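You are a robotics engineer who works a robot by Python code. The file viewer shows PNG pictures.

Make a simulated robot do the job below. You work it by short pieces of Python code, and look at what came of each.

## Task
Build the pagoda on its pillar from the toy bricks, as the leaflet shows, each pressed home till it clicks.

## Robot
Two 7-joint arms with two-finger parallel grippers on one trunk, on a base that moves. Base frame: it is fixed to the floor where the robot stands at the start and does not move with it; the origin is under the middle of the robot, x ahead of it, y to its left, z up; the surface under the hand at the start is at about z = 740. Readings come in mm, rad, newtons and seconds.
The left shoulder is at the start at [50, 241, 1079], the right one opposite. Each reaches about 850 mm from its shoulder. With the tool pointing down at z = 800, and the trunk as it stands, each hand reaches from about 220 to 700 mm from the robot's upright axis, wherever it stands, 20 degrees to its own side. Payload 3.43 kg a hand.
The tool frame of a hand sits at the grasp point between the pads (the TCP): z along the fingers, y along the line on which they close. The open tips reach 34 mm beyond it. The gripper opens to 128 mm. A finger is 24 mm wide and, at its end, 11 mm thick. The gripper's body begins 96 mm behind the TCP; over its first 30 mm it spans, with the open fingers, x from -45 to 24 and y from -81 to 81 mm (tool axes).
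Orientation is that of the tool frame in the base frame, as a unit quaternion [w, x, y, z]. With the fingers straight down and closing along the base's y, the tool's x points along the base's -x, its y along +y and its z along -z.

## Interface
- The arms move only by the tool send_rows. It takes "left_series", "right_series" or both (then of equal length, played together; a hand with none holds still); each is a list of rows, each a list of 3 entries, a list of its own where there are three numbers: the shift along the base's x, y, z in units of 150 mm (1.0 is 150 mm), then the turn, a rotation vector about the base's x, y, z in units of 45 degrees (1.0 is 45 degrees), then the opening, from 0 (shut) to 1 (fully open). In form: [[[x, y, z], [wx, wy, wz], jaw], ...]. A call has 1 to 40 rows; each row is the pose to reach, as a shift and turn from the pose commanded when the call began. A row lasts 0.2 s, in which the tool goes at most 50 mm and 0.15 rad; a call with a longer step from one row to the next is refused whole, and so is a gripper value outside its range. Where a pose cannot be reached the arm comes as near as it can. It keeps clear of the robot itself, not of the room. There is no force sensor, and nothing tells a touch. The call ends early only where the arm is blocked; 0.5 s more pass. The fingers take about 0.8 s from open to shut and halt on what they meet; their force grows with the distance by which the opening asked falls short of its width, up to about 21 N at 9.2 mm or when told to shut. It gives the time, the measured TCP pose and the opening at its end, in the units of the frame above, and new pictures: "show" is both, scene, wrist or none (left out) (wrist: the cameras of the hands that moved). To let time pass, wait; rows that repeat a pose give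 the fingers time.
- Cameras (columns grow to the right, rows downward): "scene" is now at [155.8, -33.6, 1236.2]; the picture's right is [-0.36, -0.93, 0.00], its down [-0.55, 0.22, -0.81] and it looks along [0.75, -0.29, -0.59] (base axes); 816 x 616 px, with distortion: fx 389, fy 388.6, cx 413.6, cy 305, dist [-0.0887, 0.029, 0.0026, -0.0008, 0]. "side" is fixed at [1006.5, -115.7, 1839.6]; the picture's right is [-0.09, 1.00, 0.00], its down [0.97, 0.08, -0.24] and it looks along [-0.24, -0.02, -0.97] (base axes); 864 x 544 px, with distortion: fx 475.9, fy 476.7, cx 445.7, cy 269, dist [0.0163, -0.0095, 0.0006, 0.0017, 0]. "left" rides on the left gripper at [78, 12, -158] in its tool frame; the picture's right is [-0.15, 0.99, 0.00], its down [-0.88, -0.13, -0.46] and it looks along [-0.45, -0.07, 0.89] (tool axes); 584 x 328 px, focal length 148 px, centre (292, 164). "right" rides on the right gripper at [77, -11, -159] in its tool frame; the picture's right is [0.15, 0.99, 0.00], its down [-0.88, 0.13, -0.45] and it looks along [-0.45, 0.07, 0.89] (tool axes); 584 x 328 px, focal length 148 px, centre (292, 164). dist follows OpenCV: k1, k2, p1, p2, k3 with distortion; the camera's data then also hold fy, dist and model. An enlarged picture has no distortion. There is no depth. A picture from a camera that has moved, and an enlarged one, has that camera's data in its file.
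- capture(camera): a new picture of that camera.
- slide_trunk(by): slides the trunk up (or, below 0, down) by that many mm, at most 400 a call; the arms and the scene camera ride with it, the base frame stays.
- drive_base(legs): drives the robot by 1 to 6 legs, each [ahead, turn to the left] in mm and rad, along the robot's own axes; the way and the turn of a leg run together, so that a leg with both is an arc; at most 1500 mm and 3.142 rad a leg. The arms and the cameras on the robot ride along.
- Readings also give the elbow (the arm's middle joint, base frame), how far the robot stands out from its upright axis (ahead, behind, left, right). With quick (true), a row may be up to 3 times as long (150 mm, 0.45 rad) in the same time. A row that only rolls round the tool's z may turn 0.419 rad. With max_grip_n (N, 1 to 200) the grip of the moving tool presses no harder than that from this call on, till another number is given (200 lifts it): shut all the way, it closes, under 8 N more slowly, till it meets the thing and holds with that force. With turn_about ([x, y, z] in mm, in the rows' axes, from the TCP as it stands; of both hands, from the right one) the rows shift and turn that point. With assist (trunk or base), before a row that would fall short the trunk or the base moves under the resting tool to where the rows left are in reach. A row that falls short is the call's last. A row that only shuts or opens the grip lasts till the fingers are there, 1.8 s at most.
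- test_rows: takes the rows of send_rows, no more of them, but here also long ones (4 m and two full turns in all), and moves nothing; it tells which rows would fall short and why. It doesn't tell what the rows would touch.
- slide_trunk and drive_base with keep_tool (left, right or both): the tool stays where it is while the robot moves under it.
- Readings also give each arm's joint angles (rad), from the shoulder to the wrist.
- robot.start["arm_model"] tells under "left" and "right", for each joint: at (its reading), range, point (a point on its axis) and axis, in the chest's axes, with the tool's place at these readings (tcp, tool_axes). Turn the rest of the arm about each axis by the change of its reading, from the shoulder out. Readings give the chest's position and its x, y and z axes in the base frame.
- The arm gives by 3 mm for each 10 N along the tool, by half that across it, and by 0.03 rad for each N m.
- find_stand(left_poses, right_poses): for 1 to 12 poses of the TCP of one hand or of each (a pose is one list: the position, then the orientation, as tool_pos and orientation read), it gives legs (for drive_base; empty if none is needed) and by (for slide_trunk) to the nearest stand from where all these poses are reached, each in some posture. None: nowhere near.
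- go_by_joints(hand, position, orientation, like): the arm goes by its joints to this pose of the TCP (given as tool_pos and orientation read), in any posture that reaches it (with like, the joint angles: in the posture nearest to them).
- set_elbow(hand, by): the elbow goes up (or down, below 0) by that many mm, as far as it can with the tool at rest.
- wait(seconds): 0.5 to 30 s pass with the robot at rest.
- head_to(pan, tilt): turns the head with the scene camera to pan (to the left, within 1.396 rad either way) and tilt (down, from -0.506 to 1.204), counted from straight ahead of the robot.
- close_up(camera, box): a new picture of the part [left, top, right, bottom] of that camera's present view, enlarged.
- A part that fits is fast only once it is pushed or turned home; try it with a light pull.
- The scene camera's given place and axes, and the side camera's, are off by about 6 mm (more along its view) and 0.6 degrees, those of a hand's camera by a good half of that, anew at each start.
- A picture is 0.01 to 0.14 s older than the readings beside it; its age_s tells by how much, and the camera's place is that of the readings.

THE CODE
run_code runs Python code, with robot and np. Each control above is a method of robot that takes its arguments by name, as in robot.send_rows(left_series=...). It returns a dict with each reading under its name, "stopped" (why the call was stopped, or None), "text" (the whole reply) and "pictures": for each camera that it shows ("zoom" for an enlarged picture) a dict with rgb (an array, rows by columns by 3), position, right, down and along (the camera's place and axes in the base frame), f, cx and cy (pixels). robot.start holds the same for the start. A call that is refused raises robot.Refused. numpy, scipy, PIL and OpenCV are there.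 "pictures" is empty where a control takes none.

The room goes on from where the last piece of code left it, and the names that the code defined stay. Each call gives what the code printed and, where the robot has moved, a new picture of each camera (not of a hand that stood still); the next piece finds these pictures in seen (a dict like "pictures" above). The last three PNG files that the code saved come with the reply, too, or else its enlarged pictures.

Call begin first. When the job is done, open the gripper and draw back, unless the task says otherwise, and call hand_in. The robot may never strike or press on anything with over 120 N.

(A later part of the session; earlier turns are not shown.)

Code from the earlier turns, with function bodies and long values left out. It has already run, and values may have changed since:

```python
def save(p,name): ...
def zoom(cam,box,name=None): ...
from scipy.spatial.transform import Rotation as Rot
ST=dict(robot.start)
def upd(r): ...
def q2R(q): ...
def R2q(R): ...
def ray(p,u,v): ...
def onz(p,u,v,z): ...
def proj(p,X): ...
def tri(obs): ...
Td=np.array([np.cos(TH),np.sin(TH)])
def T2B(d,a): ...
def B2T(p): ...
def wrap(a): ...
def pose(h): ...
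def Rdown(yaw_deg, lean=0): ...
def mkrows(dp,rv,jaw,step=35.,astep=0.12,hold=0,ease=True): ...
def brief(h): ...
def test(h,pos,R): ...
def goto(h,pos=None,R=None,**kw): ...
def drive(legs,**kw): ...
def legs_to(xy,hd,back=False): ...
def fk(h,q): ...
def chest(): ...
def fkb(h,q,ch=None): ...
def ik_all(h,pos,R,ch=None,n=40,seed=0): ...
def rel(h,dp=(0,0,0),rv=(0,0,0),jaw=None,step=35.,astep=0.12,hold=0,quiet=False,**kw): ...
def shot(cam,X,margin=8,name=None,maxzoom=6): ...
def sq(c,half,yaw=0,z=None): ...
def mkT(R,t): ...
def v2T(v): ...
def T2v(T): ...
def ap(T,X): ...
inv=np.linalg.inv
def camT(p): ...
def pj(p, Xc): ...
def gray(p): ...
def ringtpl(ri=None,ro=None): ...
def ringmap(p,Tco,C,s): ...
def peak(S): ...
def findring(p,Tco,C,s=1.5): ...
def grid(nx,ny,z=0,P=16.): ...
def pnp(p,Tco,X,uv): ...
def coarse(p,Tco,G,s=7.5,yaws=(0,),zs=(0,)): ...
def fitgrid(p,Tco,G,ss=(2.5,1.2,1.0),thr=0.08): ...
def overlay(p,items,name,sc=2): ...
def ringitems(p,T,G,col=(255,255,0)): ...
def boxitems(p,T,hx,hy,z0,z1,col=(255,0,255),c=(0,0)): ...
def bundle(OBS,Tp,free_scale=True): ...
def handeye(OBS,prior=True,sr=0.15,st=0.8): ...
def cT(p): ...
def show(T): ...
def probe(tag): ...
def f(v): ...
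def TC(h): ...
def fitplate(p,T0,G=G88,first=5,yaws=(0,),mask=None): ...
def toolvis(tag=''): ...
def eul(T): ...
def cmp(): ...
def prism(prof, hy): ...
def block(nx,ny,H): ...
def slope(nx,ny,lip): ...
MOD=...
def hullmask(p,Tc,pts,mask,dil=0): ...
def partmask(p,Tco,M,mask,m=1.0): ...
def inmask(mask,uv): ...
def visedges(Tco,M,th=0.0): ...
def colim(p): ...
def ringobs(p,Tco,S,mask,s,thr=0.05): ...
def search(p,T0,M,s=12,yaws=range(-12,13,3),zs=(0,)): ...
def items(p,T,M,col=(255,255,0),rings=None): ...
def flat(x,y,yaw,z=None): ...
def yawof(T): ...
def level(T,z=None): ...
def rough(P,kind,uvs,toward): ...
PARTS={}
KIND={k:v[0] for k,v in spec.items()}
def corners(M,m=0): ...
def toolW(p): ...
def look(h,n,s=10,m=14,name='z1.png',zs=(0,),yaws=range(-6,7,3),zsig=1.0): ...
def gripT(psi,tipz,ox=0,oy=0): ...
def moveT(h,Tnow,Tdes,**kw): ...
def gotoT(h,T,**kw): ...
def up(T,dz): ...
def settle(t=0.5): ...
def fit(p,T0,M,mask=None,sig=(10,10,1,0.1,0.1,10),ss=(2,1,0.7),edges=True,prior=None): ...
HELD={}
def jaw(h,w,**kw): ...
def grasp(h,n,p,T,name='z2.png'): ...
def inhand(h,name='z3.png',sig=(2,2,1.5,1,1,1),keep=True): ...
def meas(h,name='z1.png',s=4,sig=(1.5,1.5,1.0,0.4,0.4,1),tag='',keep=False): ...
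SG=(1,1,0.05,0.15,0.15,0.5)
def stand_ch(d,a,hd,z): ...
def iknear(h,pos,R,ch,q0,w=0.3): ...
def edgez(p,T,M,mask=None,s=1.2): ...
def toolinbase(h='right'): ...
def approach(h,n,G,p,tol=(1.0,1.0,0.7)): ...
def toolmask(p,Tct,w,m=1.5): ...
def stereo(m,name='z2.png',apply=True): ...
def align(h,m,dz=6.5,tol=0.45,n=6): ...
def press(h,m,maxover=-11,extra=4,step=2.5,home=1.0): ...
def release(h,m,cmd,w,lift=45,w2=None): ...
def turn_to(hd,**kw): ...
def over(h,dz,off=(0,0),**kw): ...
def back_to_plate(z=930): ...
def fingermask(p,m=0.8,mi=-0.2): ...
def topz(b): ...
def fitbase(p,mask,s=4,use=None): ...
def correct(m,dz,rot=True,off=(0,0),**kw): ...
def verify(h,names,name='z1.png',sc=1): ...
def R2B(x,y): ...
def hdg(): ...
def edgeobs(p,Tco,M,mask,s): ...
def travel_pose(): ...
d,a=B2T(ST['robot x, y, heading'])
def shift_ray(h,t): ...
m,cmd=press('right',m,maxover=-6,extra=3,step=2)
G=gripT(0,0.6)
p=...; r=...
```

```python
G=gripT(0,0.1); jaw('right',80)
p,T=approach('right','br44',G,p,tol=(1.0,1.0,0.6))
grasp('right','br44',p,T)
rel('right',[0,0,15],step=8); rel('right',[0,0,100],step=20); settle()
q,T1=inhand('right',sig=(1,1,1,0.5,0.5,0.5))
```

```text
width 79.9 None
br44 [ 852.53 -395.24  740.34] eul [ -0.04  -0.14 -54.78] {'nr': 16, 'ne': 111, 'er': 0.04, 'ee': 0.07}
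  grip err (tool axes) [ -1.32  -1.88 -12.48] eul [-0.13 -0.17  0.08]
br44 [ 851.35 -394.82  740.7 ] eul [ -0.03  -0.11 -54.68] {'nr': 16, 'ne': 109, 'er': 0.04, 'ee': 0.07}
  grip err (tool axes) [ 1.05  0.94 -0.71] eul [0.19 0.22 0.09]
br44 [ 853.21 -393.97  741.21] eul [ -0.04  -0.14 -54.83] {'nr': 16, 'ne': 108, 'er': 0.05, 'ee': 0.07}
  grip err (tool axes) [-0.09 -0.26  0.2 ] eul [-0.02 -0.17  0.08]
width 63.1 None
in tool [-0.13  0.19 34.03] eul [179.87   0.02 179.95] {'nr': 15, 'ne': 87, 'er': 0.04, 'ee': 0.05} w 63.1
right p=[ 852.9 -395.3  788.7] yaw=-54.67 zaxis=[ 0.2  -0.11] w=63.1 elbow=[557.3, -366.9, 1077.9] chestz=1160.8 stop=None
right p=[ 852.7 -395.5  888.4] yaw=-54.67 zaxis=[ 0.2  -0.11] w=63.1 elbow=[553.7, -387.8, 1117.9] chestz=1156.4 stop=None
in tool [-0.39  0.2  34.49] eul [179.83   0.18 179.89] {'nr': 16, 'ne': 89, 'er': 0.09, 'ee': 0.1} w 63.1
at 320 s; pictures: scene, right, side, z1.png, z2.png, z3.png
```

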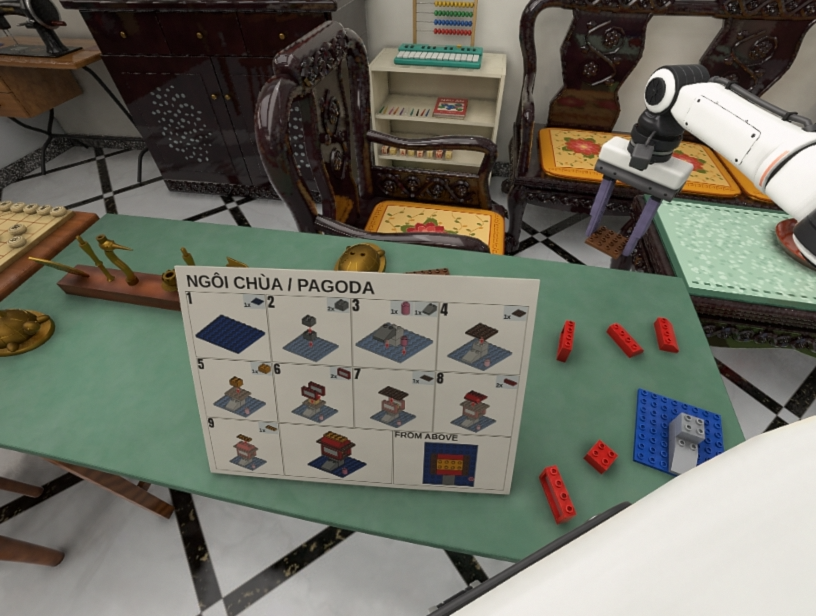

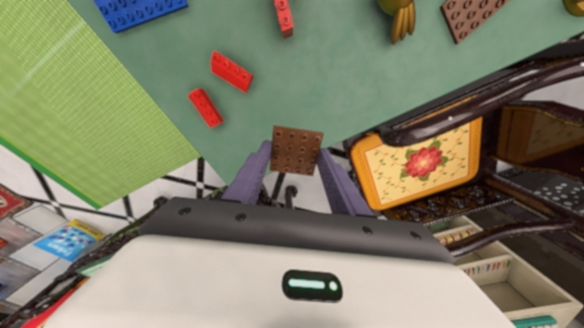

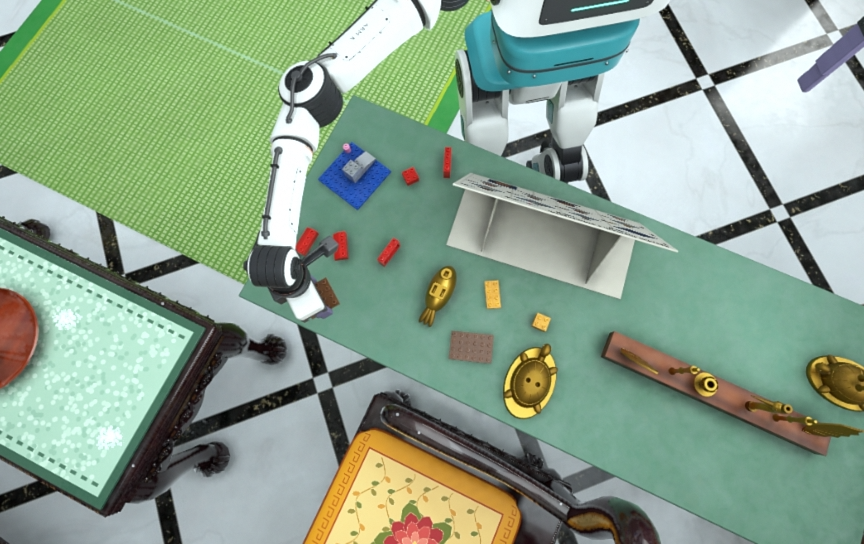

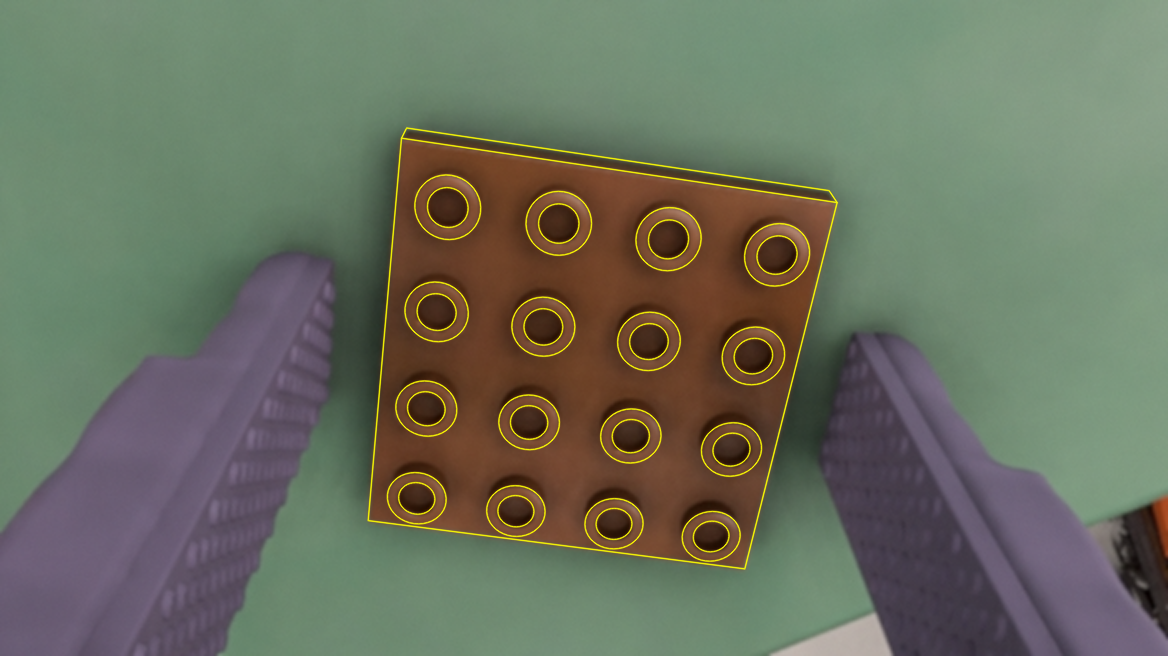

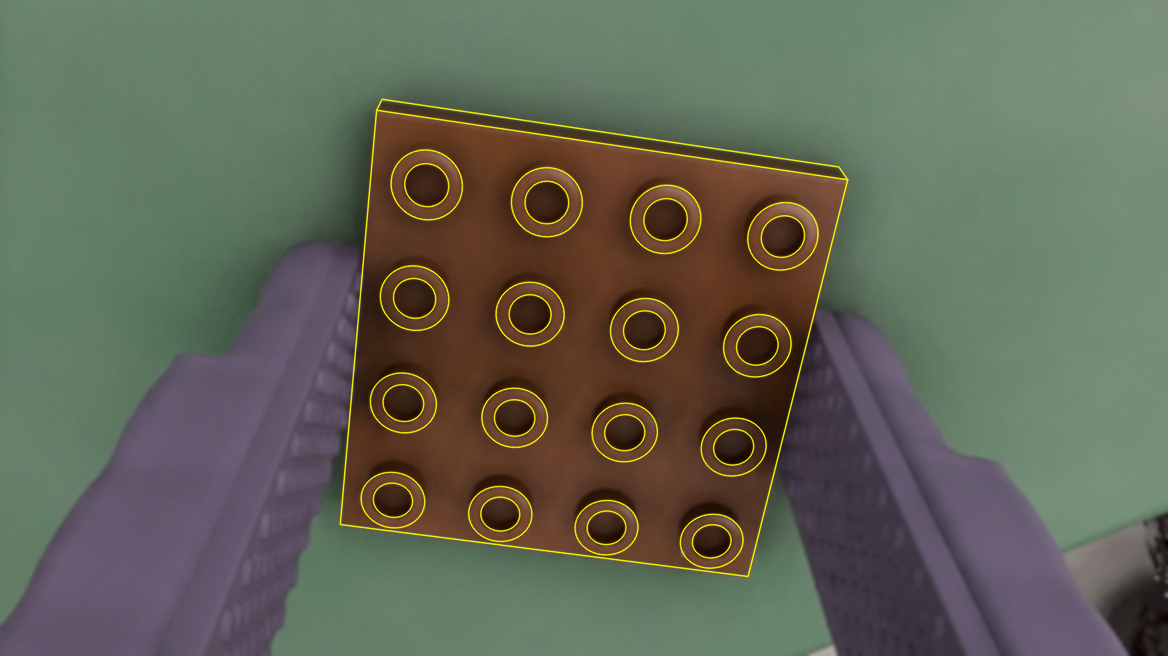

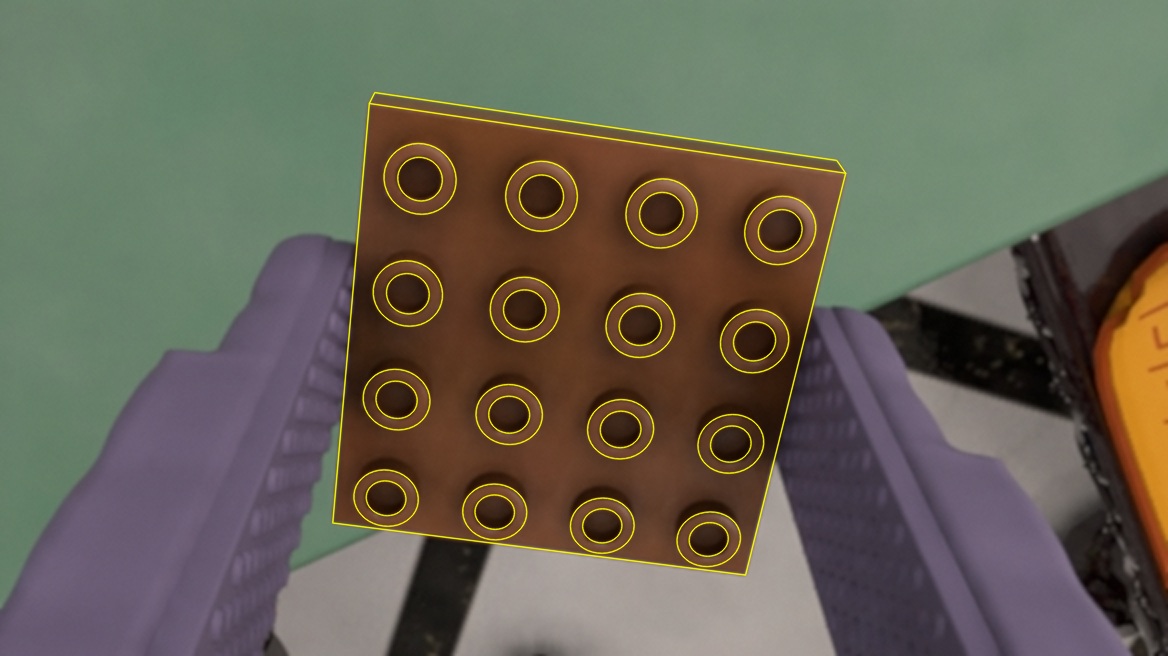

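```python
back_to_plate()
over('right',60); over('right',22,hold=2); settle()
m=meas('right',sig=SG,s=7); m=stereo(m)
```

```text
base [215.0, 40.7, -0.54] table coords [-232.87  405.37] hd rel -11.5 None 330.4
right p=[ 626.  -373.4  930.7] yaw=-31.94 zaxis=[0.2 0.3] w=63.1 elbow=[333.6, -424.0, 1111.9] chestz=1162.3 stop=None [1.382, 0.365, -1.21, 1.192, 1.299, -1.768, 0.784]
right p=[ 523.  -386.4  881.6] yaw=-32.41 zaxis=[-0.01  0.36] w=63.1 elbow=[238.8, -471.5, 1078.3] chestz=1162.3 stop=None
right p=[ 522.3 -389.9  841.4] yaw=-32.41 zaxis=[-0.16  0.28] w=63.1 elbow=[231.8, -466.0, 1061.7] chestz=1162.3 stop=None
 ERR [-1.04 -2.58 20.65] deg [-0.06  0.06  0.04] | slip [ 0.04  0.   -0.  ] | base [ 525.47 -389.69  740.88] -32.54 tcpz 841.2 w 63.1 {'nr': 16, 'ne': 81, 'er': 0.06, 'ee': 0.09} {'nr': 13, 'ne': 97, 'er': 0.06, 'ee': 0.12}
stereo: along ray -1.32 miss 0.32 angle 23.0 ERR [-1.55 -2.68 21.86] {'nr': 13, 'ne': 78, 'er': 0.04, 'ee': 0.08} {'nr': 28, 'ne': 194, 'er': 0.03, 'ee': 0.05}
at 333 s; pictures: scene, right, left, side, z1.png, z2.png
```

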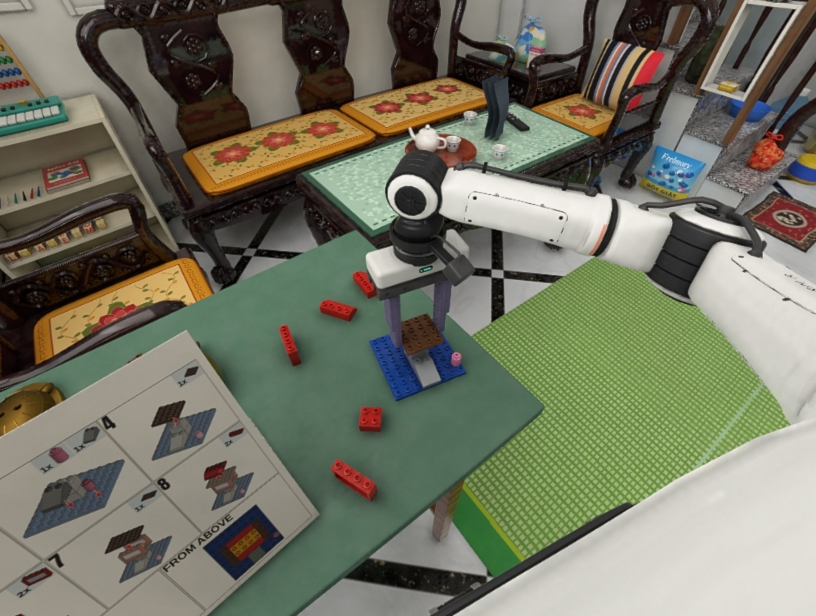

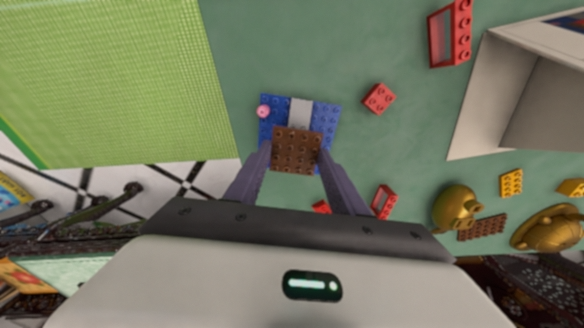

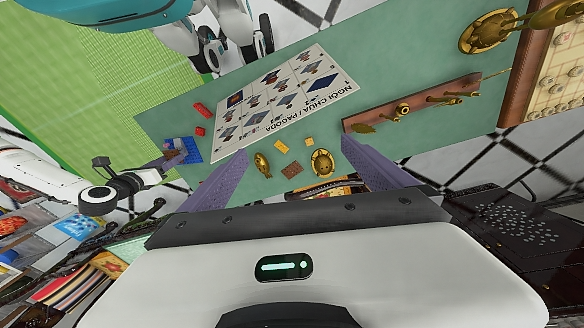

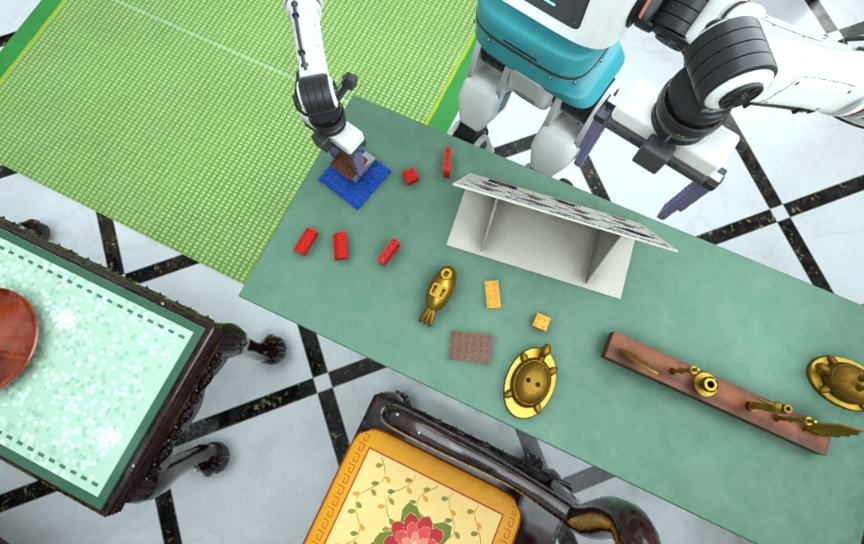

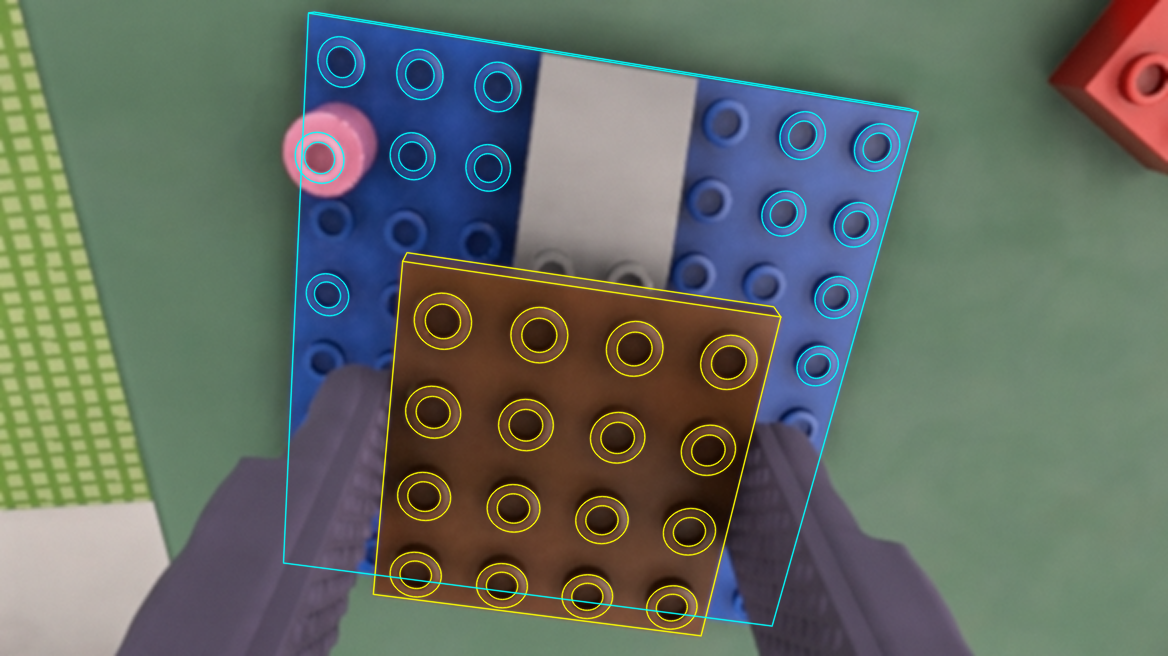

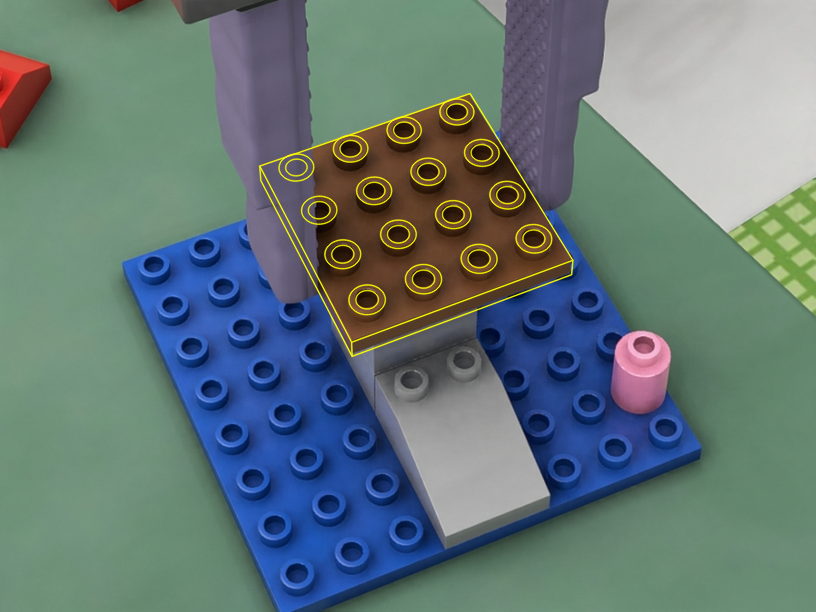

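```python
m=align('right',m,9,tol=0.8); m=stereo(m,name=None); m=align('right',m)
m,cmd=press('right',m,maxover=-10,extra=5)
print(cmd)
if cmd is not None and m['E'][2,3]<1.0:
    release('right',m,cmd,80,lift=50)
    goto('right',np.r_[T2B(270,140),950],quiet=True); settle()
    _=verify('scene',['br44','pink'],'z2.png')
```

```text
ERR [-0.76  0.    9.88] deg [-0.16  0.5   0.08] | slip [-0.02  0.    0.11] | base [ 524.75 -388.76  741.23] -32.45 tcpz 827.9 w 63.1 {'nr': 15, 'ne': 81, 'er': 0.07, 'ee': 0.21} {'nr': 14, 'ne': 97, 'er': 0.06, 'ee': 0.12}
 ERR [-0.67 -0.13  8.37] deg [-0.26  0.07 -0.42] | slip [-0.03  0.    0.11] | base [ 524.62 -389.28  741.18] -32.55 tcpz 827.4 w 63.1 {'nr': 14, 'ne': 84, 'er': 0.08, 'ee': 0.21} {'nr': 15, 'ne': 98, 'er': 0.06, 'ee': 0.1}
 ERR [ 0.62 -0.11  9.04] deg [ 0.24 -0.22  0.08] | slip [-0.07  0.    0.11] | base [ 524.98 -388.65  740.97] -32.45 tcpz 828.1 w 63.1 {'nr': 14, 'ne': 84, 'er': 0.1, 'ee': 0.17} {'nr': 14, 'ne': 96, 'er': 0.05, 'ee': 0.11}
stereo: along ray 0.26 miss 0.24 angle 22.0 ERR [ 0.73 -0.09  8.8 ] {'nr': 12, 'ne': 79, 'er': 0.04, 'ee': 0.06} {'nr': 20, 'ne': 187, 'er': 0.04, 'ee': 0.05}
 ERR [-0.28  0.42  6.68] deg [ 0.17 -0.06  0.09] | slip [ 0.06 -0.    0.07] | base [ 525.25 -388.49  740.98] -32.47 tcpz 826.1 w 63.1 {'nr': 14, 'ne': 82, 'er': 0.05, 'ee': 0.18} {'nr': 15, 'ne': 96, 'er': 0.04, 'ee': 0.11}
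cmd 2.8 ERR [ 0.87 -0.68  3.9 ] deg [0.17 0.03 0.15] | slip [0.08 0.03 0.07] | base [ 524.87 -389.45  740.57] -32.53 tcpz 822.5 w 63.1 {'nr': 14, 'ne': 83, 'er': 0.04, 'ee': 0.17} {'nr': 15, 'ne': 90, 'er': 0.06, 'ee': 0.1}
cmd 0.3 ERR [ 0.89 -0.69  3.95] deg [ 0.28 -0.03  0.16] | slip [0.06 0.   0.07] | base [ 525.95 -389.42  739.55] -32.44 tcpz 822.5 w 63.1 {'nr': 16, 'ne': 84, 'er': 0.04, 'ee': 0.17} {'nr': 13, 'ne': 94, 'er': 0.04, 'ee': 0.08}
cmd -2.2 ERR [ 0.97 -0.62  3.88] deg [-0.02  0.19  0.17] | slip [ 0.04 -0.01  0.07] | base [ 524.52 -389.03  741.23] -32.46 tcpz 822.4 w 63.1 {'nr': 16, 'ne': 83, 'er': 0.04, 'ee': 0.15} {'nr': 13, 'ne': 96, 'er': 0.06, 'ee': 0.1}
cmd -4.7 ERR [ 0.99 -0.66  3.81] deg [0.12 0.07 0.17] | slip [ 0.04 -0.02  0.07] | base [ 525.46 -390.75  741.25] -32.5 tcpz 822.4 w 63.1 {'nr': 14, 'ne': 83, 'er': 0.04, 'ee': 0.17} {'nr': 15, 'ne': 93, 'er': 0.05, 'ee': 0.09}
cmd -7.2 ERR [ 1.09 -0.61  3.71] deg [-0.02 -0.07  0.12] | slip [ 0.01 -0.01  0.08] | base [ 525.8  -389.42  741.59] -32.44 tcpz 822.3 w 63.1 {'nr': 14, 'ne': 83, 'er': 0.05, 'ee': 0.19} {'nr': 15, 'ne': 98, 'er': 0.05, 'ee': 0.11}
cmd -9.7 ERR [ 1.16 -0.58  3.66] deg [-0.03 -0.15  0.12] | slip [-0.02  0.02  0.08] | base [ 525.82 -389.42  741.6 ] -32.43 tcpz 822.2 w 63.1 {'nr': 14, 'ne': 82, 'er': 0.07, 'ee': 0.19} {'nr': 13, 'ne': 93, 'er': 0.04, 'ee': 0.1}
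-9.7
at 345 s; pictures: scene, right, side, 681_zoom.png, 685_zoom.png, 689_zoom.png
```

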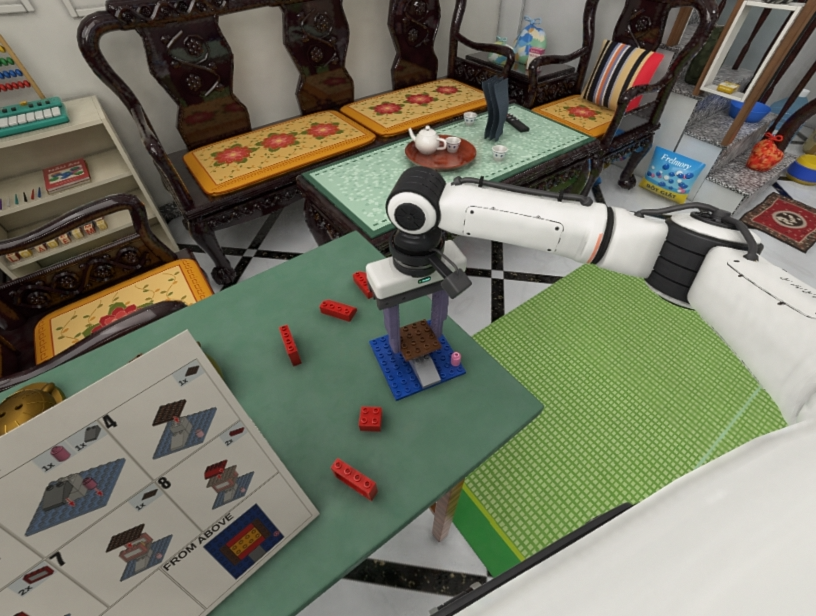

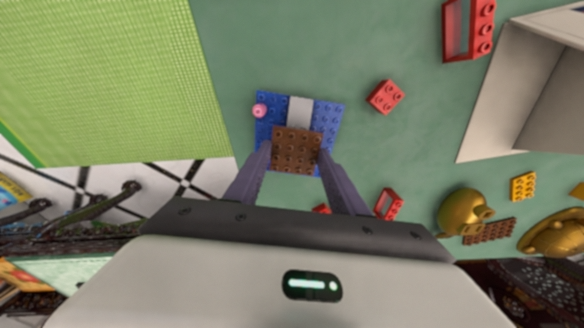

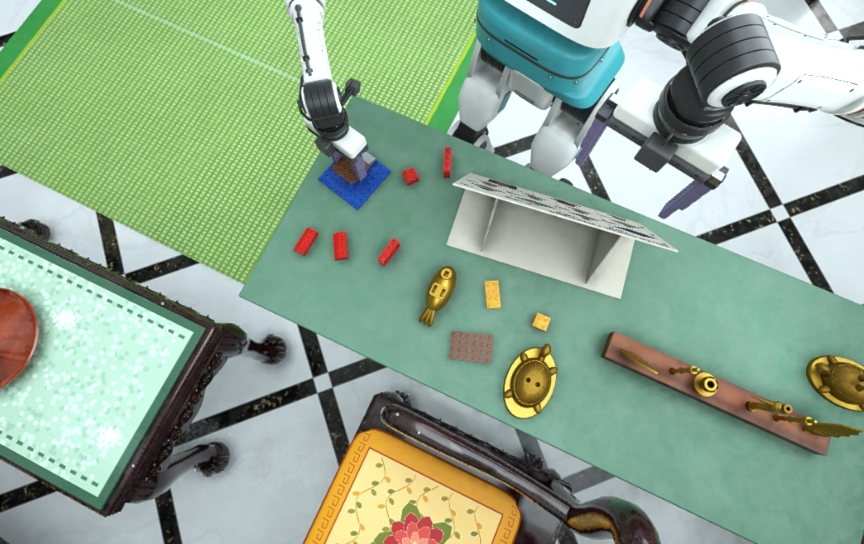

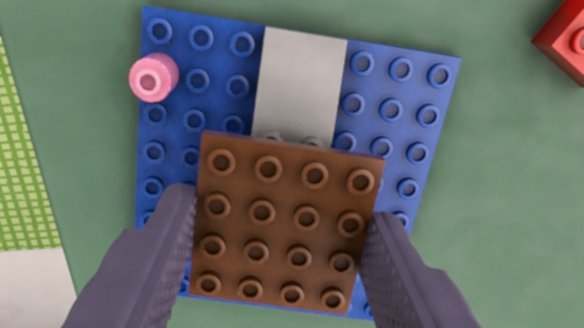

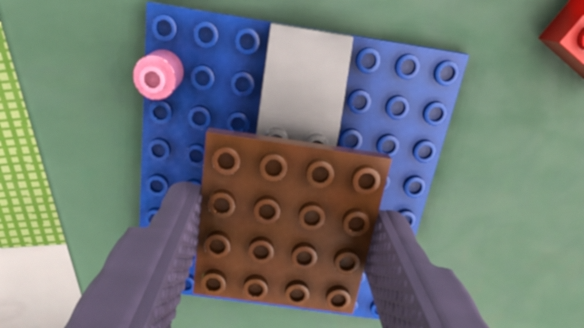

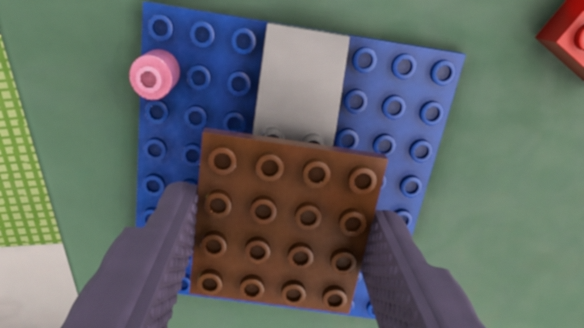

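```python
rel('right',[0,0,9.7+6.5],hold=2,step=8); settle(); m=meas('right',sig=SG,name=None)
def enter(h,m,tol=0.5,n=8,zc=2.9):
    for it in range(n):
        if np.linalg.norm(m['E'][:2,3])>1.2 or np.abs(eul(m['E'])).max()>0.6 or m['E'][2,3]>8.5: m=align(h,m,6.0,tol=0.7,n=3)
        correct(m,zc,rot=False); m=meas(h,sig=SG,name=None,tag='entry')
        if np.linalg.norm(m['E'][:2,3])<tol and m['E'][2,3]<4.5: return m,True
        correct(m,m['E'][2,3]+(m['E'][2,3]-zc)+1.8,rot=False); m=meas(h,sig=SG,name=None,tag='lifted')
    return m,False
def press(h,m,maxover=-11,extra=4,step=2.5,home=1.0,tol=0.5):
    m,ok=enter(h,m,tol); cmd=2.9
    if not ok: return m,None
    while cmd-step>=maxover and m['E'][2,3]>home:
        r=rel(h,[0,0,-step],hold=2,quiet=True); cmd-=step; settle(); m=meas(h,sig=SG,name=None,tag=f'cmd {cmd:.1f}')
        if r['stopped']: return m,None
        if np.linalg.norm(m['E'][:2,3])>0.9: print('drifted'); return m,cmd
    if m['E'][2,3]<=home and extra:
        r=rel(h,[0,0,-extra],hold=2,quiet=True); cmd-=extra; settle(); m=meas(h,sig=SG,tag=f'cmd {cmd:.1f}')
    return m,cmd
m=stereo(m,name=None)
m,cmd=press('right',m,maxover=-10,extra=5)
print(cmd)
if cmd is not None and m['E'][2,3]<1.0:
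    release('right',m,cmd,80,lift=50)
    goto('right',np.r_[T2B(270,140),950],quiet=True); settle()
    _=verify('scene',['br44','pink'],'z2.png')
```

```text
right p=[ 526.  -391.3  826.2] yaw=-32.41 zaxis=[ 0.47 -0.02] w=63.1 elbow=[231.3, -462.0, 1057.6] chestz=1161.0 stop=None
 ERR [ 1.49 -1.95  6.77] deg [0.08 0.2  0.12] | slip [-0.06  0.02  0.07] | base [ 525.05 -388.86  741.23] -32.46 tcpz 826.0 w 63.1 {'nr': 16, 'ne': 84, 'er': 0.06, 'ee': 0.13} {'nr': 13, 'ne': 93, 'er': 0.06, 'ee': 0.11}
stereo: along ray -0.56 miss 0.15 angle 22.0 ERR [ 1.27 -2.    7.29] {'nr': 12, 'ne': 76, 'er': 0.04, 'ee': 0.06} {'nr': 21, 'ne': 185, 'er': 0.04, 'ee': 0.05}
 ERR [-0.23  0.05  6.45] deg [0.08 0.59 0.1 ] | slip [0.03 0.01 0.11] | base [ 525.27 -390.94  741.92] -32.5 tcpz 824.9 w 63.1 {'nr': 14, 'ne': 82, 'er': 0.08, 'ee': 0.21} {'nr': 13, 'ne': 95, 'er': 0.05, 'ee': 0.11}
 ERR [-0.22  0.05  6.36] deg [-0.16  0.2   0.09] | slip [0.02 0.   0.1 ] | base [ 524.75 -389.76  742.3 ] -32.52 tcpz 825.4 w 63.1 {'nr': 14, 'ne': 83, 'er': 0.06, 'ee': 0.22} {'nr': 13, 'ne': 97, 'er': 0.07, 'ee': 0.11}
entry ERR [-0.11 -0.15  3.45] deg [-0.1   0.16  0.06] | slip [ 0.01 -0.    0.1 ] | base [ 524.82 -389.15  741.12] -32.4 tcpz 823.8 w 63.1 {'nr': 14, 'ne': 82, 'er': 0.07, 'ee': 0.19} {'nr': 13, 'ne': 95, 'er': 0.05, 'ee': 0.1}
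cmd 0.4 ERR [-0.07 -0.16  3.07] deg [-0.12  0.09  0.08] | slip [ 0.   -0.02  0.11] | base [ 524.9  -389.15  741.15] -32.41 tcpz 823.4 w 63.1 {'nr': 16, 'ne': 83, 'er': 0.08, 'ee': 0.17} {'nr': 14, 'ne': 106, 'er': 0.05, 'ee': 0.11}
cmd -2.1 ERR [-0.14 -0.1   2.81] deg [-0.18 -0.22  0.07] | slip [0.   0.02 0.1 ] | base [ 525.14 -389.5   741.92] -32.49 tcpz 822.4 w 63.1 {'nr': 14, 'ne': 82, 'er': 0.08, 'ee': 0.18} {'nr': 15, 'ne': 142, 'er': 0.07, 'ee': 0.11}
cmd -4.6 ERR [ 0.01 -0.1  -0.01] deg [-0.08 -0.18  0.04] | slip [-0.06  0.    0.08] | base [ 526.07 -387.6   741.96] -32.46 tcpz 819.0 w 63.1 {'nr': 14, 'ne': 82, 'er': 0.11, 'ee': 0.17} {'nr': 13, 'ne': 157, 'er': 0.05, 'ee': 0.09}
cmd -9.6 ERR [ 0.01 -0.09 -0.08] deg [-0.14 -0.18  0.07] | slip [-0.05 -0.01  0.08] | base [ 526.19 -387.63  742.03] -32.46 tcpz 819.0 w 63.1 {'nr': 16, 'ne': 83, 'er': 0.12, 'ee': 0.16} {'nr': 13, 'ne': 158, 'er': 0.05, 'ee': 0.09}
-9.6
width 80.0 None
base [ 524.96 -387.51  740.99] eul [ -0.    -0.03 -32.34] {'nr': 28, 'ne': 121, 'er': 0.03, 'ee': 0.05}
   br44 height over seat -0.05 {'nr': 16, 'ne': 81, 'er': 0.06, 'ee': 0.05} studs [-0.3, -0.2, -0.2, -0.1, -0.2, -0.1, -0.1, -0.1, -0.1, -0.1, 0.0, 0.0, -0.0, -0.0, 0.1, 0.1]
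   pink height over seat 0.23 {'nr': 1, 'ne': 19, 'er': 0.11, 'ee': 0.13} studs [0.2]
at 361 s; pictures: scene, right, side, z1.png, z2.png
```

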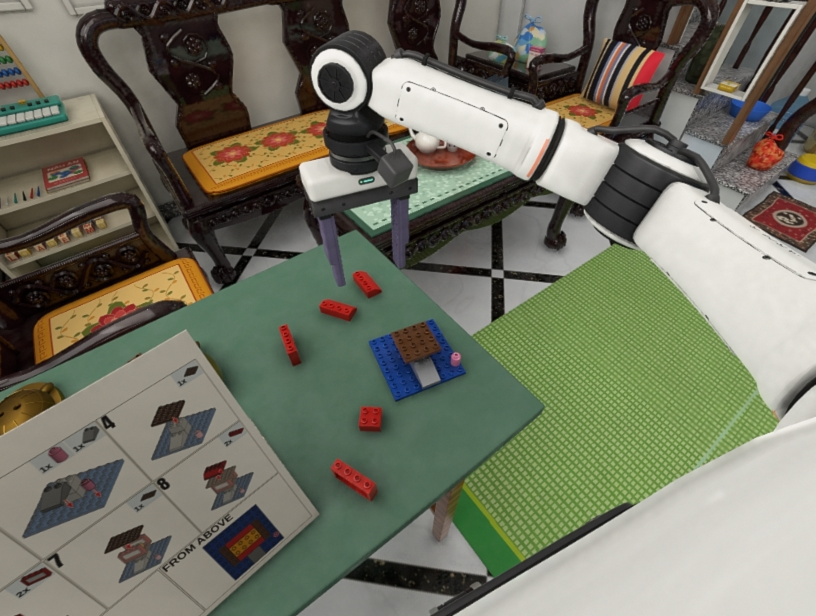

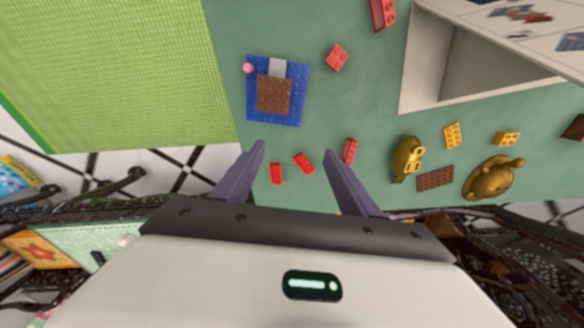

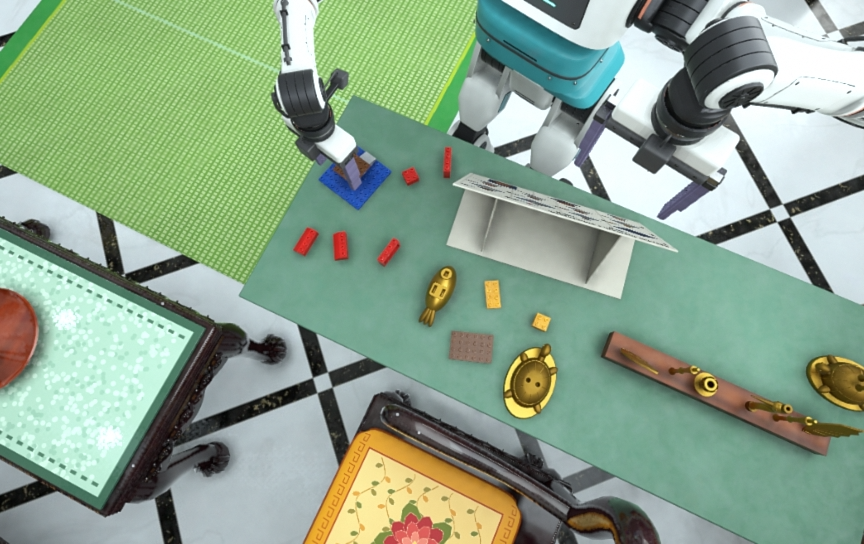

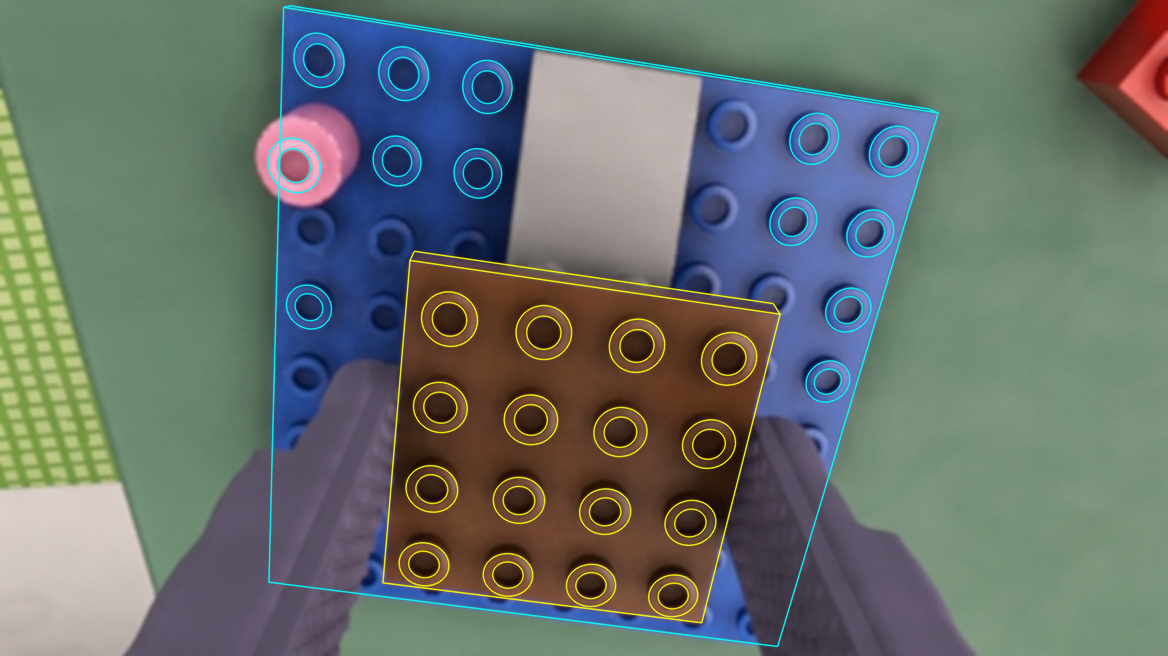

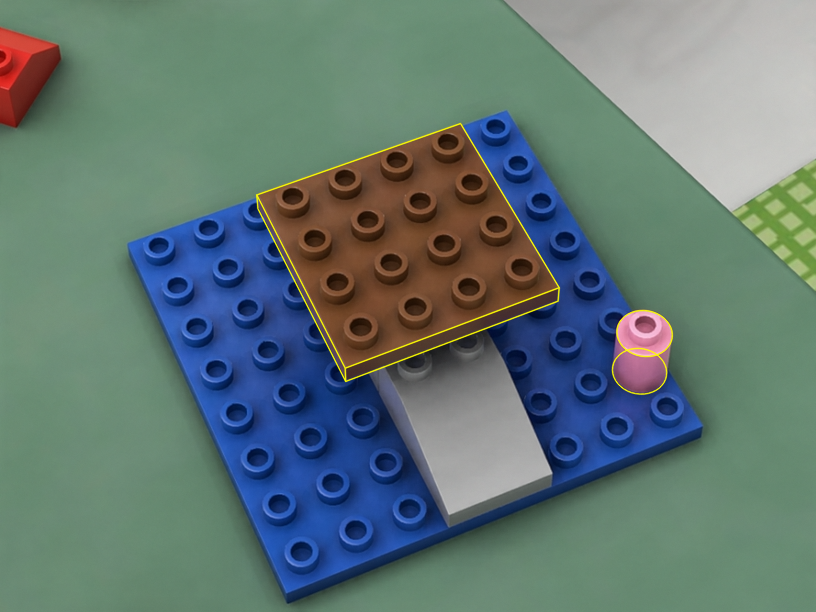

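```python
LF=np.array([[485,-102,740],[581,301,740],[735,280,994],[634,-136,994.]])
u_,v_=np.meshgrid(np.linspace(0,1,30),np.linspace(0,1,20)); u_=u_.ravel()[:,None]; v_=v_.ravel()[:,None]
LP=(LF[0]*(1-u_)+LF[1]*u_)*(1-v_)+(LF[3]*(1-u_)+LF[2]*u_)*v_
def segd(P,a,b):
    t=np.clip((P-a)@(b-a)/((b-a)@(b-a)),0,1); return np.linalg.norm(P-a-t[:,None]*(b-a),axis=1).min()
def clear(q=None,ch=None,h='right'):
    p,R,pts=fkb(h,ST[h+'_joint angles'] if q is None else q,ch); T=mkT(R,p)
    return dict(upper=round(segd(LP,pts[1],pts[3])-65),fore=round(segd(LP,pts[3],pts[5])-55),wrist=round(segd(LP,pts[5],ap(T,[0,0,-150]))-60),
      body=round(segd(LP,ap(T,[-10,-70,-125]),ap(T,[-10,70,-125]))-48),cam=round(segd(LP,ap(T,[50,-11,-190]),ap(T,[85,-11,-168]))-32),fing=round(segd(LP,ap(T,[0,-60,25]),ap(T,[0,60,25]))-20))
def elbow_up(zmin):
    dz=zmin-ST['right_elbow'][2]
    if dz>10: r=upd(robot.set_elbow(hand='right',by=float(dz))); print('elbow',ST['right_elbow'],ST['right_joint angles'],r['stopped'])
r=upd(robot.slide_trunk(by=1205-ST['chest position'][2]))
elbow_up(1270)
goto('right',np.r_[T2B(200,80),1050],quiet=True)
travel_pose(); elbow_up(1290)
r=turn_to(75); print(brief('right'),B2T(ST['right_tool_pos']),ST['right_joint angles'],clear())
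for yaw in(-19,71,161):
  for z in (1000,782):
    q,e,pts=iknear('right',np.r_[PARTS['y22'][:2,3],z],Rdown(yaw),chest(),np.r_[ST['right_joint angles'][:6],ST['right_joint angles'][6]-np.radians(yaw)]); print(yaw,z,q,round(e,1),B2T(pts[3]),pts[3][2].round(),clear(q))
```

```text
elbow [302.0, -443.4, 1273.0] [1.829, 0.473, -1.906, 1.358, 1.836, -1.398, 0.852] None
right p=[ 203.5 -623.1 1078.2] yaw=-80.83 zaxis=[-0.07 -0.09] w=80.0 elbow=[-23.5, -460.1, 1204.9] chestz=1207.3 stop=None
elbow [-33.1, -443.5, 1284.0] [0.398, 1.836, -0.309, 1.613, 1.819, -1.658, 0.833] None
base [210.2, 44.0, 0.955] table coords [-238.49  406.88] hd rel 74.1 None 375.9
right p=[ 873.8  -20.1 1077.8] yaw=4.47 zaxis=[0.11 0.  ] w=80.0 elbow=[674.6, -242.2, 1283.0] chestz=1204.8 stop=None [408.72 566.85] [0.403, 1.836, -0.311, 1.614, 1.819, -1.66, 0.833] {'upper': 196, 'fore': 254, 'wrist': 251, 'body': 236, 'cam': 250, 'fing': 176}
-19 1000 [-0.39  2.02  0.12  1.67  1.97 -1.25  1.43] 0.0 [296.65 376.22] 1324.0 {'upper': 210, 'fore': 235, 'wrist': 163, 'body': 161, 'cam': 157, 'fing': 135}
-19 782 [ 0.41  1.17 -0.64  1.49  1.22 -1.35  1.44] 0.0 [298.28 371.58] 1090.0 {'upper': 53, 'fore': 68, 'wrist': 99, 'body': 137, 'cam': 54, 'fing': 234}
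71 1000 [-0.39  2.02  0.12  1.67  1.97 -1.25 -0.14] 0.0 [296.65 376.23] 1324.0 {'upper': 210, 'fore': 235, 'wrist': 163, 'body': 111, 'cam': 206, 'fing': 82}
71 782 [ 0.41  1.17 -0.64  1.49  1.22 -1.35 -0.13] 0.0 [298.28 371.59] 1090.0 {'upper': 53, 'fore': 68, 'wrist': 99, 'body': 75, 'cam': 135, 'fing': 188}
161 1000 [-0.39  2.02  0.12  1.67  1.97 -1.25 -1.71] 0.0 [296.64 376.32] 1324.0 {'upper': 210, 'fore': 235, 'wrist': 163, 'body': 146, 'cam': 256, 'fing': 135}
161 782 [ 0.41  1.17 -0.64  1.48  1.22 -1.35 -1.7 ] 0.0 [298.26 371.66] 1090.0 {'upper': 53, 'fore': 68, 'wrist': 99, 'body': 119, 'cam': 179, 'fing': 234}
at 376 s; pictures: scene, right, left, side
```

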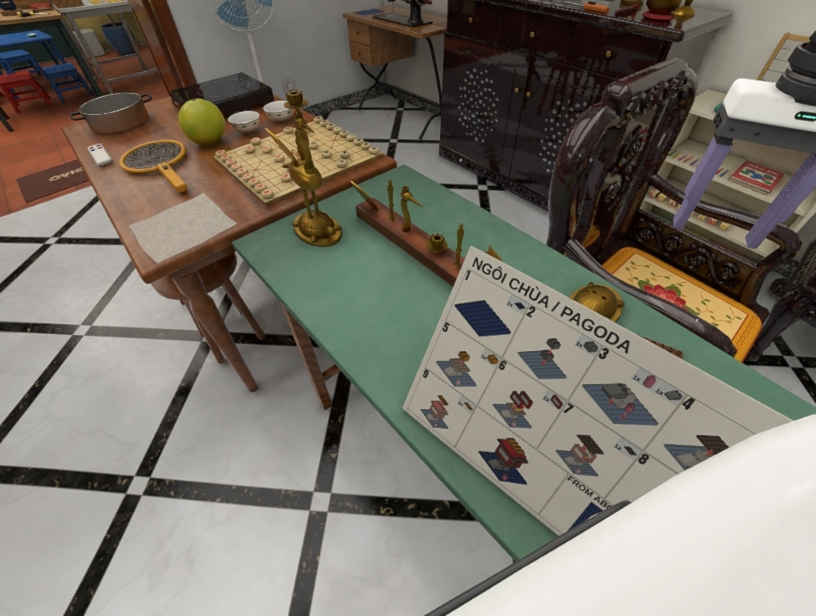

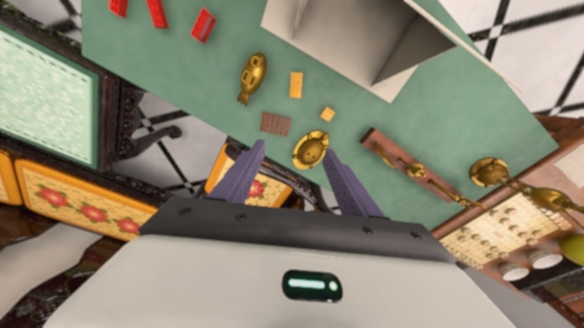

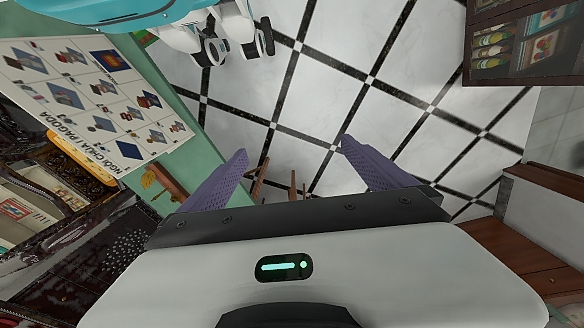

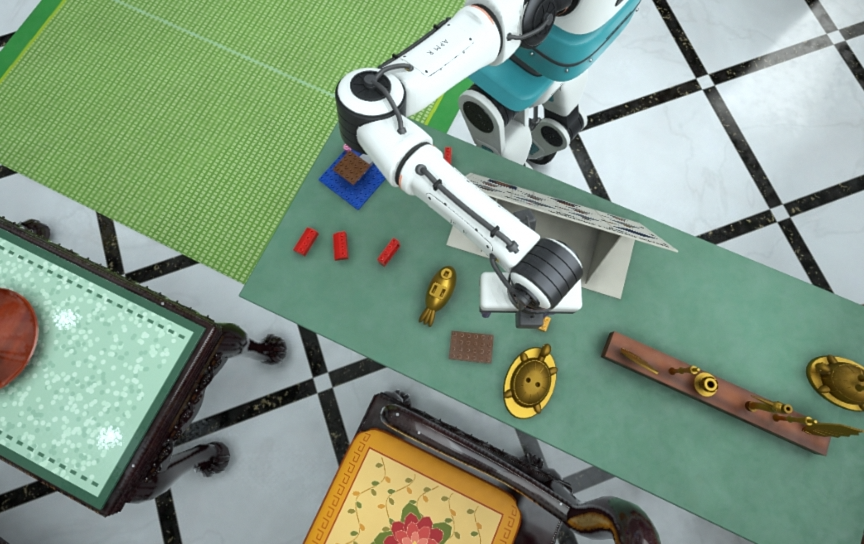

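```python
def staged(T,h='right',dz=55,minc=70,**kw):
    P,R=pose(h); n=int(np.ceil(np.linalg.norm(T[:3,3]-P)/dz))
    for i in range(1,n+1):
        r=goto(h,P+(T[:3,3]-P)*i/n,Rot.from_matrix(T[:3,:3]),quiet=True,**kw); c=clear()
        if min(c['upper'],c['fore'])<minc+30: elbow_up(ST['right_elbow'][2]+45); c=clear()
        print(round(ST[h+'_tool_pos'][2]),ST['right_joint angles'],ST['right_elbow'][2],c)
        if r['short'] or r['stopped'] or min(c['upper'],c['fore'])<minc-20: return False
    return True
print(yawof(PARTS['y22']))
G=gripT(0,7.5)
r=goto('right',np.r_[PARTS['y22'][:2,3]+15*Td,1040],Rdown(-19),jaw=56/128)
ok=staged(up(PARTS['y22']@G,70))
if ok:
    settle(); p,T=look('right','y22',s=12,m=30); print('tool in part',show(inv(PARTS['y22'])@toolW(p)))
    sz=zoom('side',[400,170,700,360],'z2.png')
```

```text
-18.951448674467162
right p=[ 863.3   80.7 1038.7] yaw=-19.23 zaxis=[-0.25 -0.07] w=55.8 elbow=[704.3, -171.0, 1314.1] chestz=1204.5 stop=None
992 [-0.45, 1.936, 0.225, 1.637, 1.888, -1.307, 1.424] 1302.1 {'upper': 200, 'fore': 235, 'wrist': 166, 'body': 166, 'cam': 155, 'fing': 148}
946 [-0.579, 1.937, 0.229, 1.648, 1.864, -1.187, 1.45] 1286.5 {'upper': 195, 'fore': 197, 'wrist': 136, 'body': 139, 'cam': 113, 'fing': 157}
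899 [-0.761, 1.967, 0.262, 1.625, 1.862, -1.042, 1.459] 1281.5 {'upper': 191, 'fore': 161, 'wrist': 114, 'body': 123, 'cam': 75, 'fing': 180}
853 [-0.932, 2.0, 0.297, 1.599, 1.871, -0.908, 1.466] 1269.2 {'upper': 184, 'fore': 131, 'wrist': 100, 'body': 116, 'cam': 47, 'fing': 198}
y22 [846.17  80.06 741.26] eul [ -0.02  -0.11 -18.15] {'nr': 4, 'ne': 48, 'er': 0.04, 'ee': 0.07}
tool in part [  3.12   6.27 113.67] eul [179.9   -0.25 179.1 ]
at 382 s; pictures: scene, right, side, z1.png, z2.png
```

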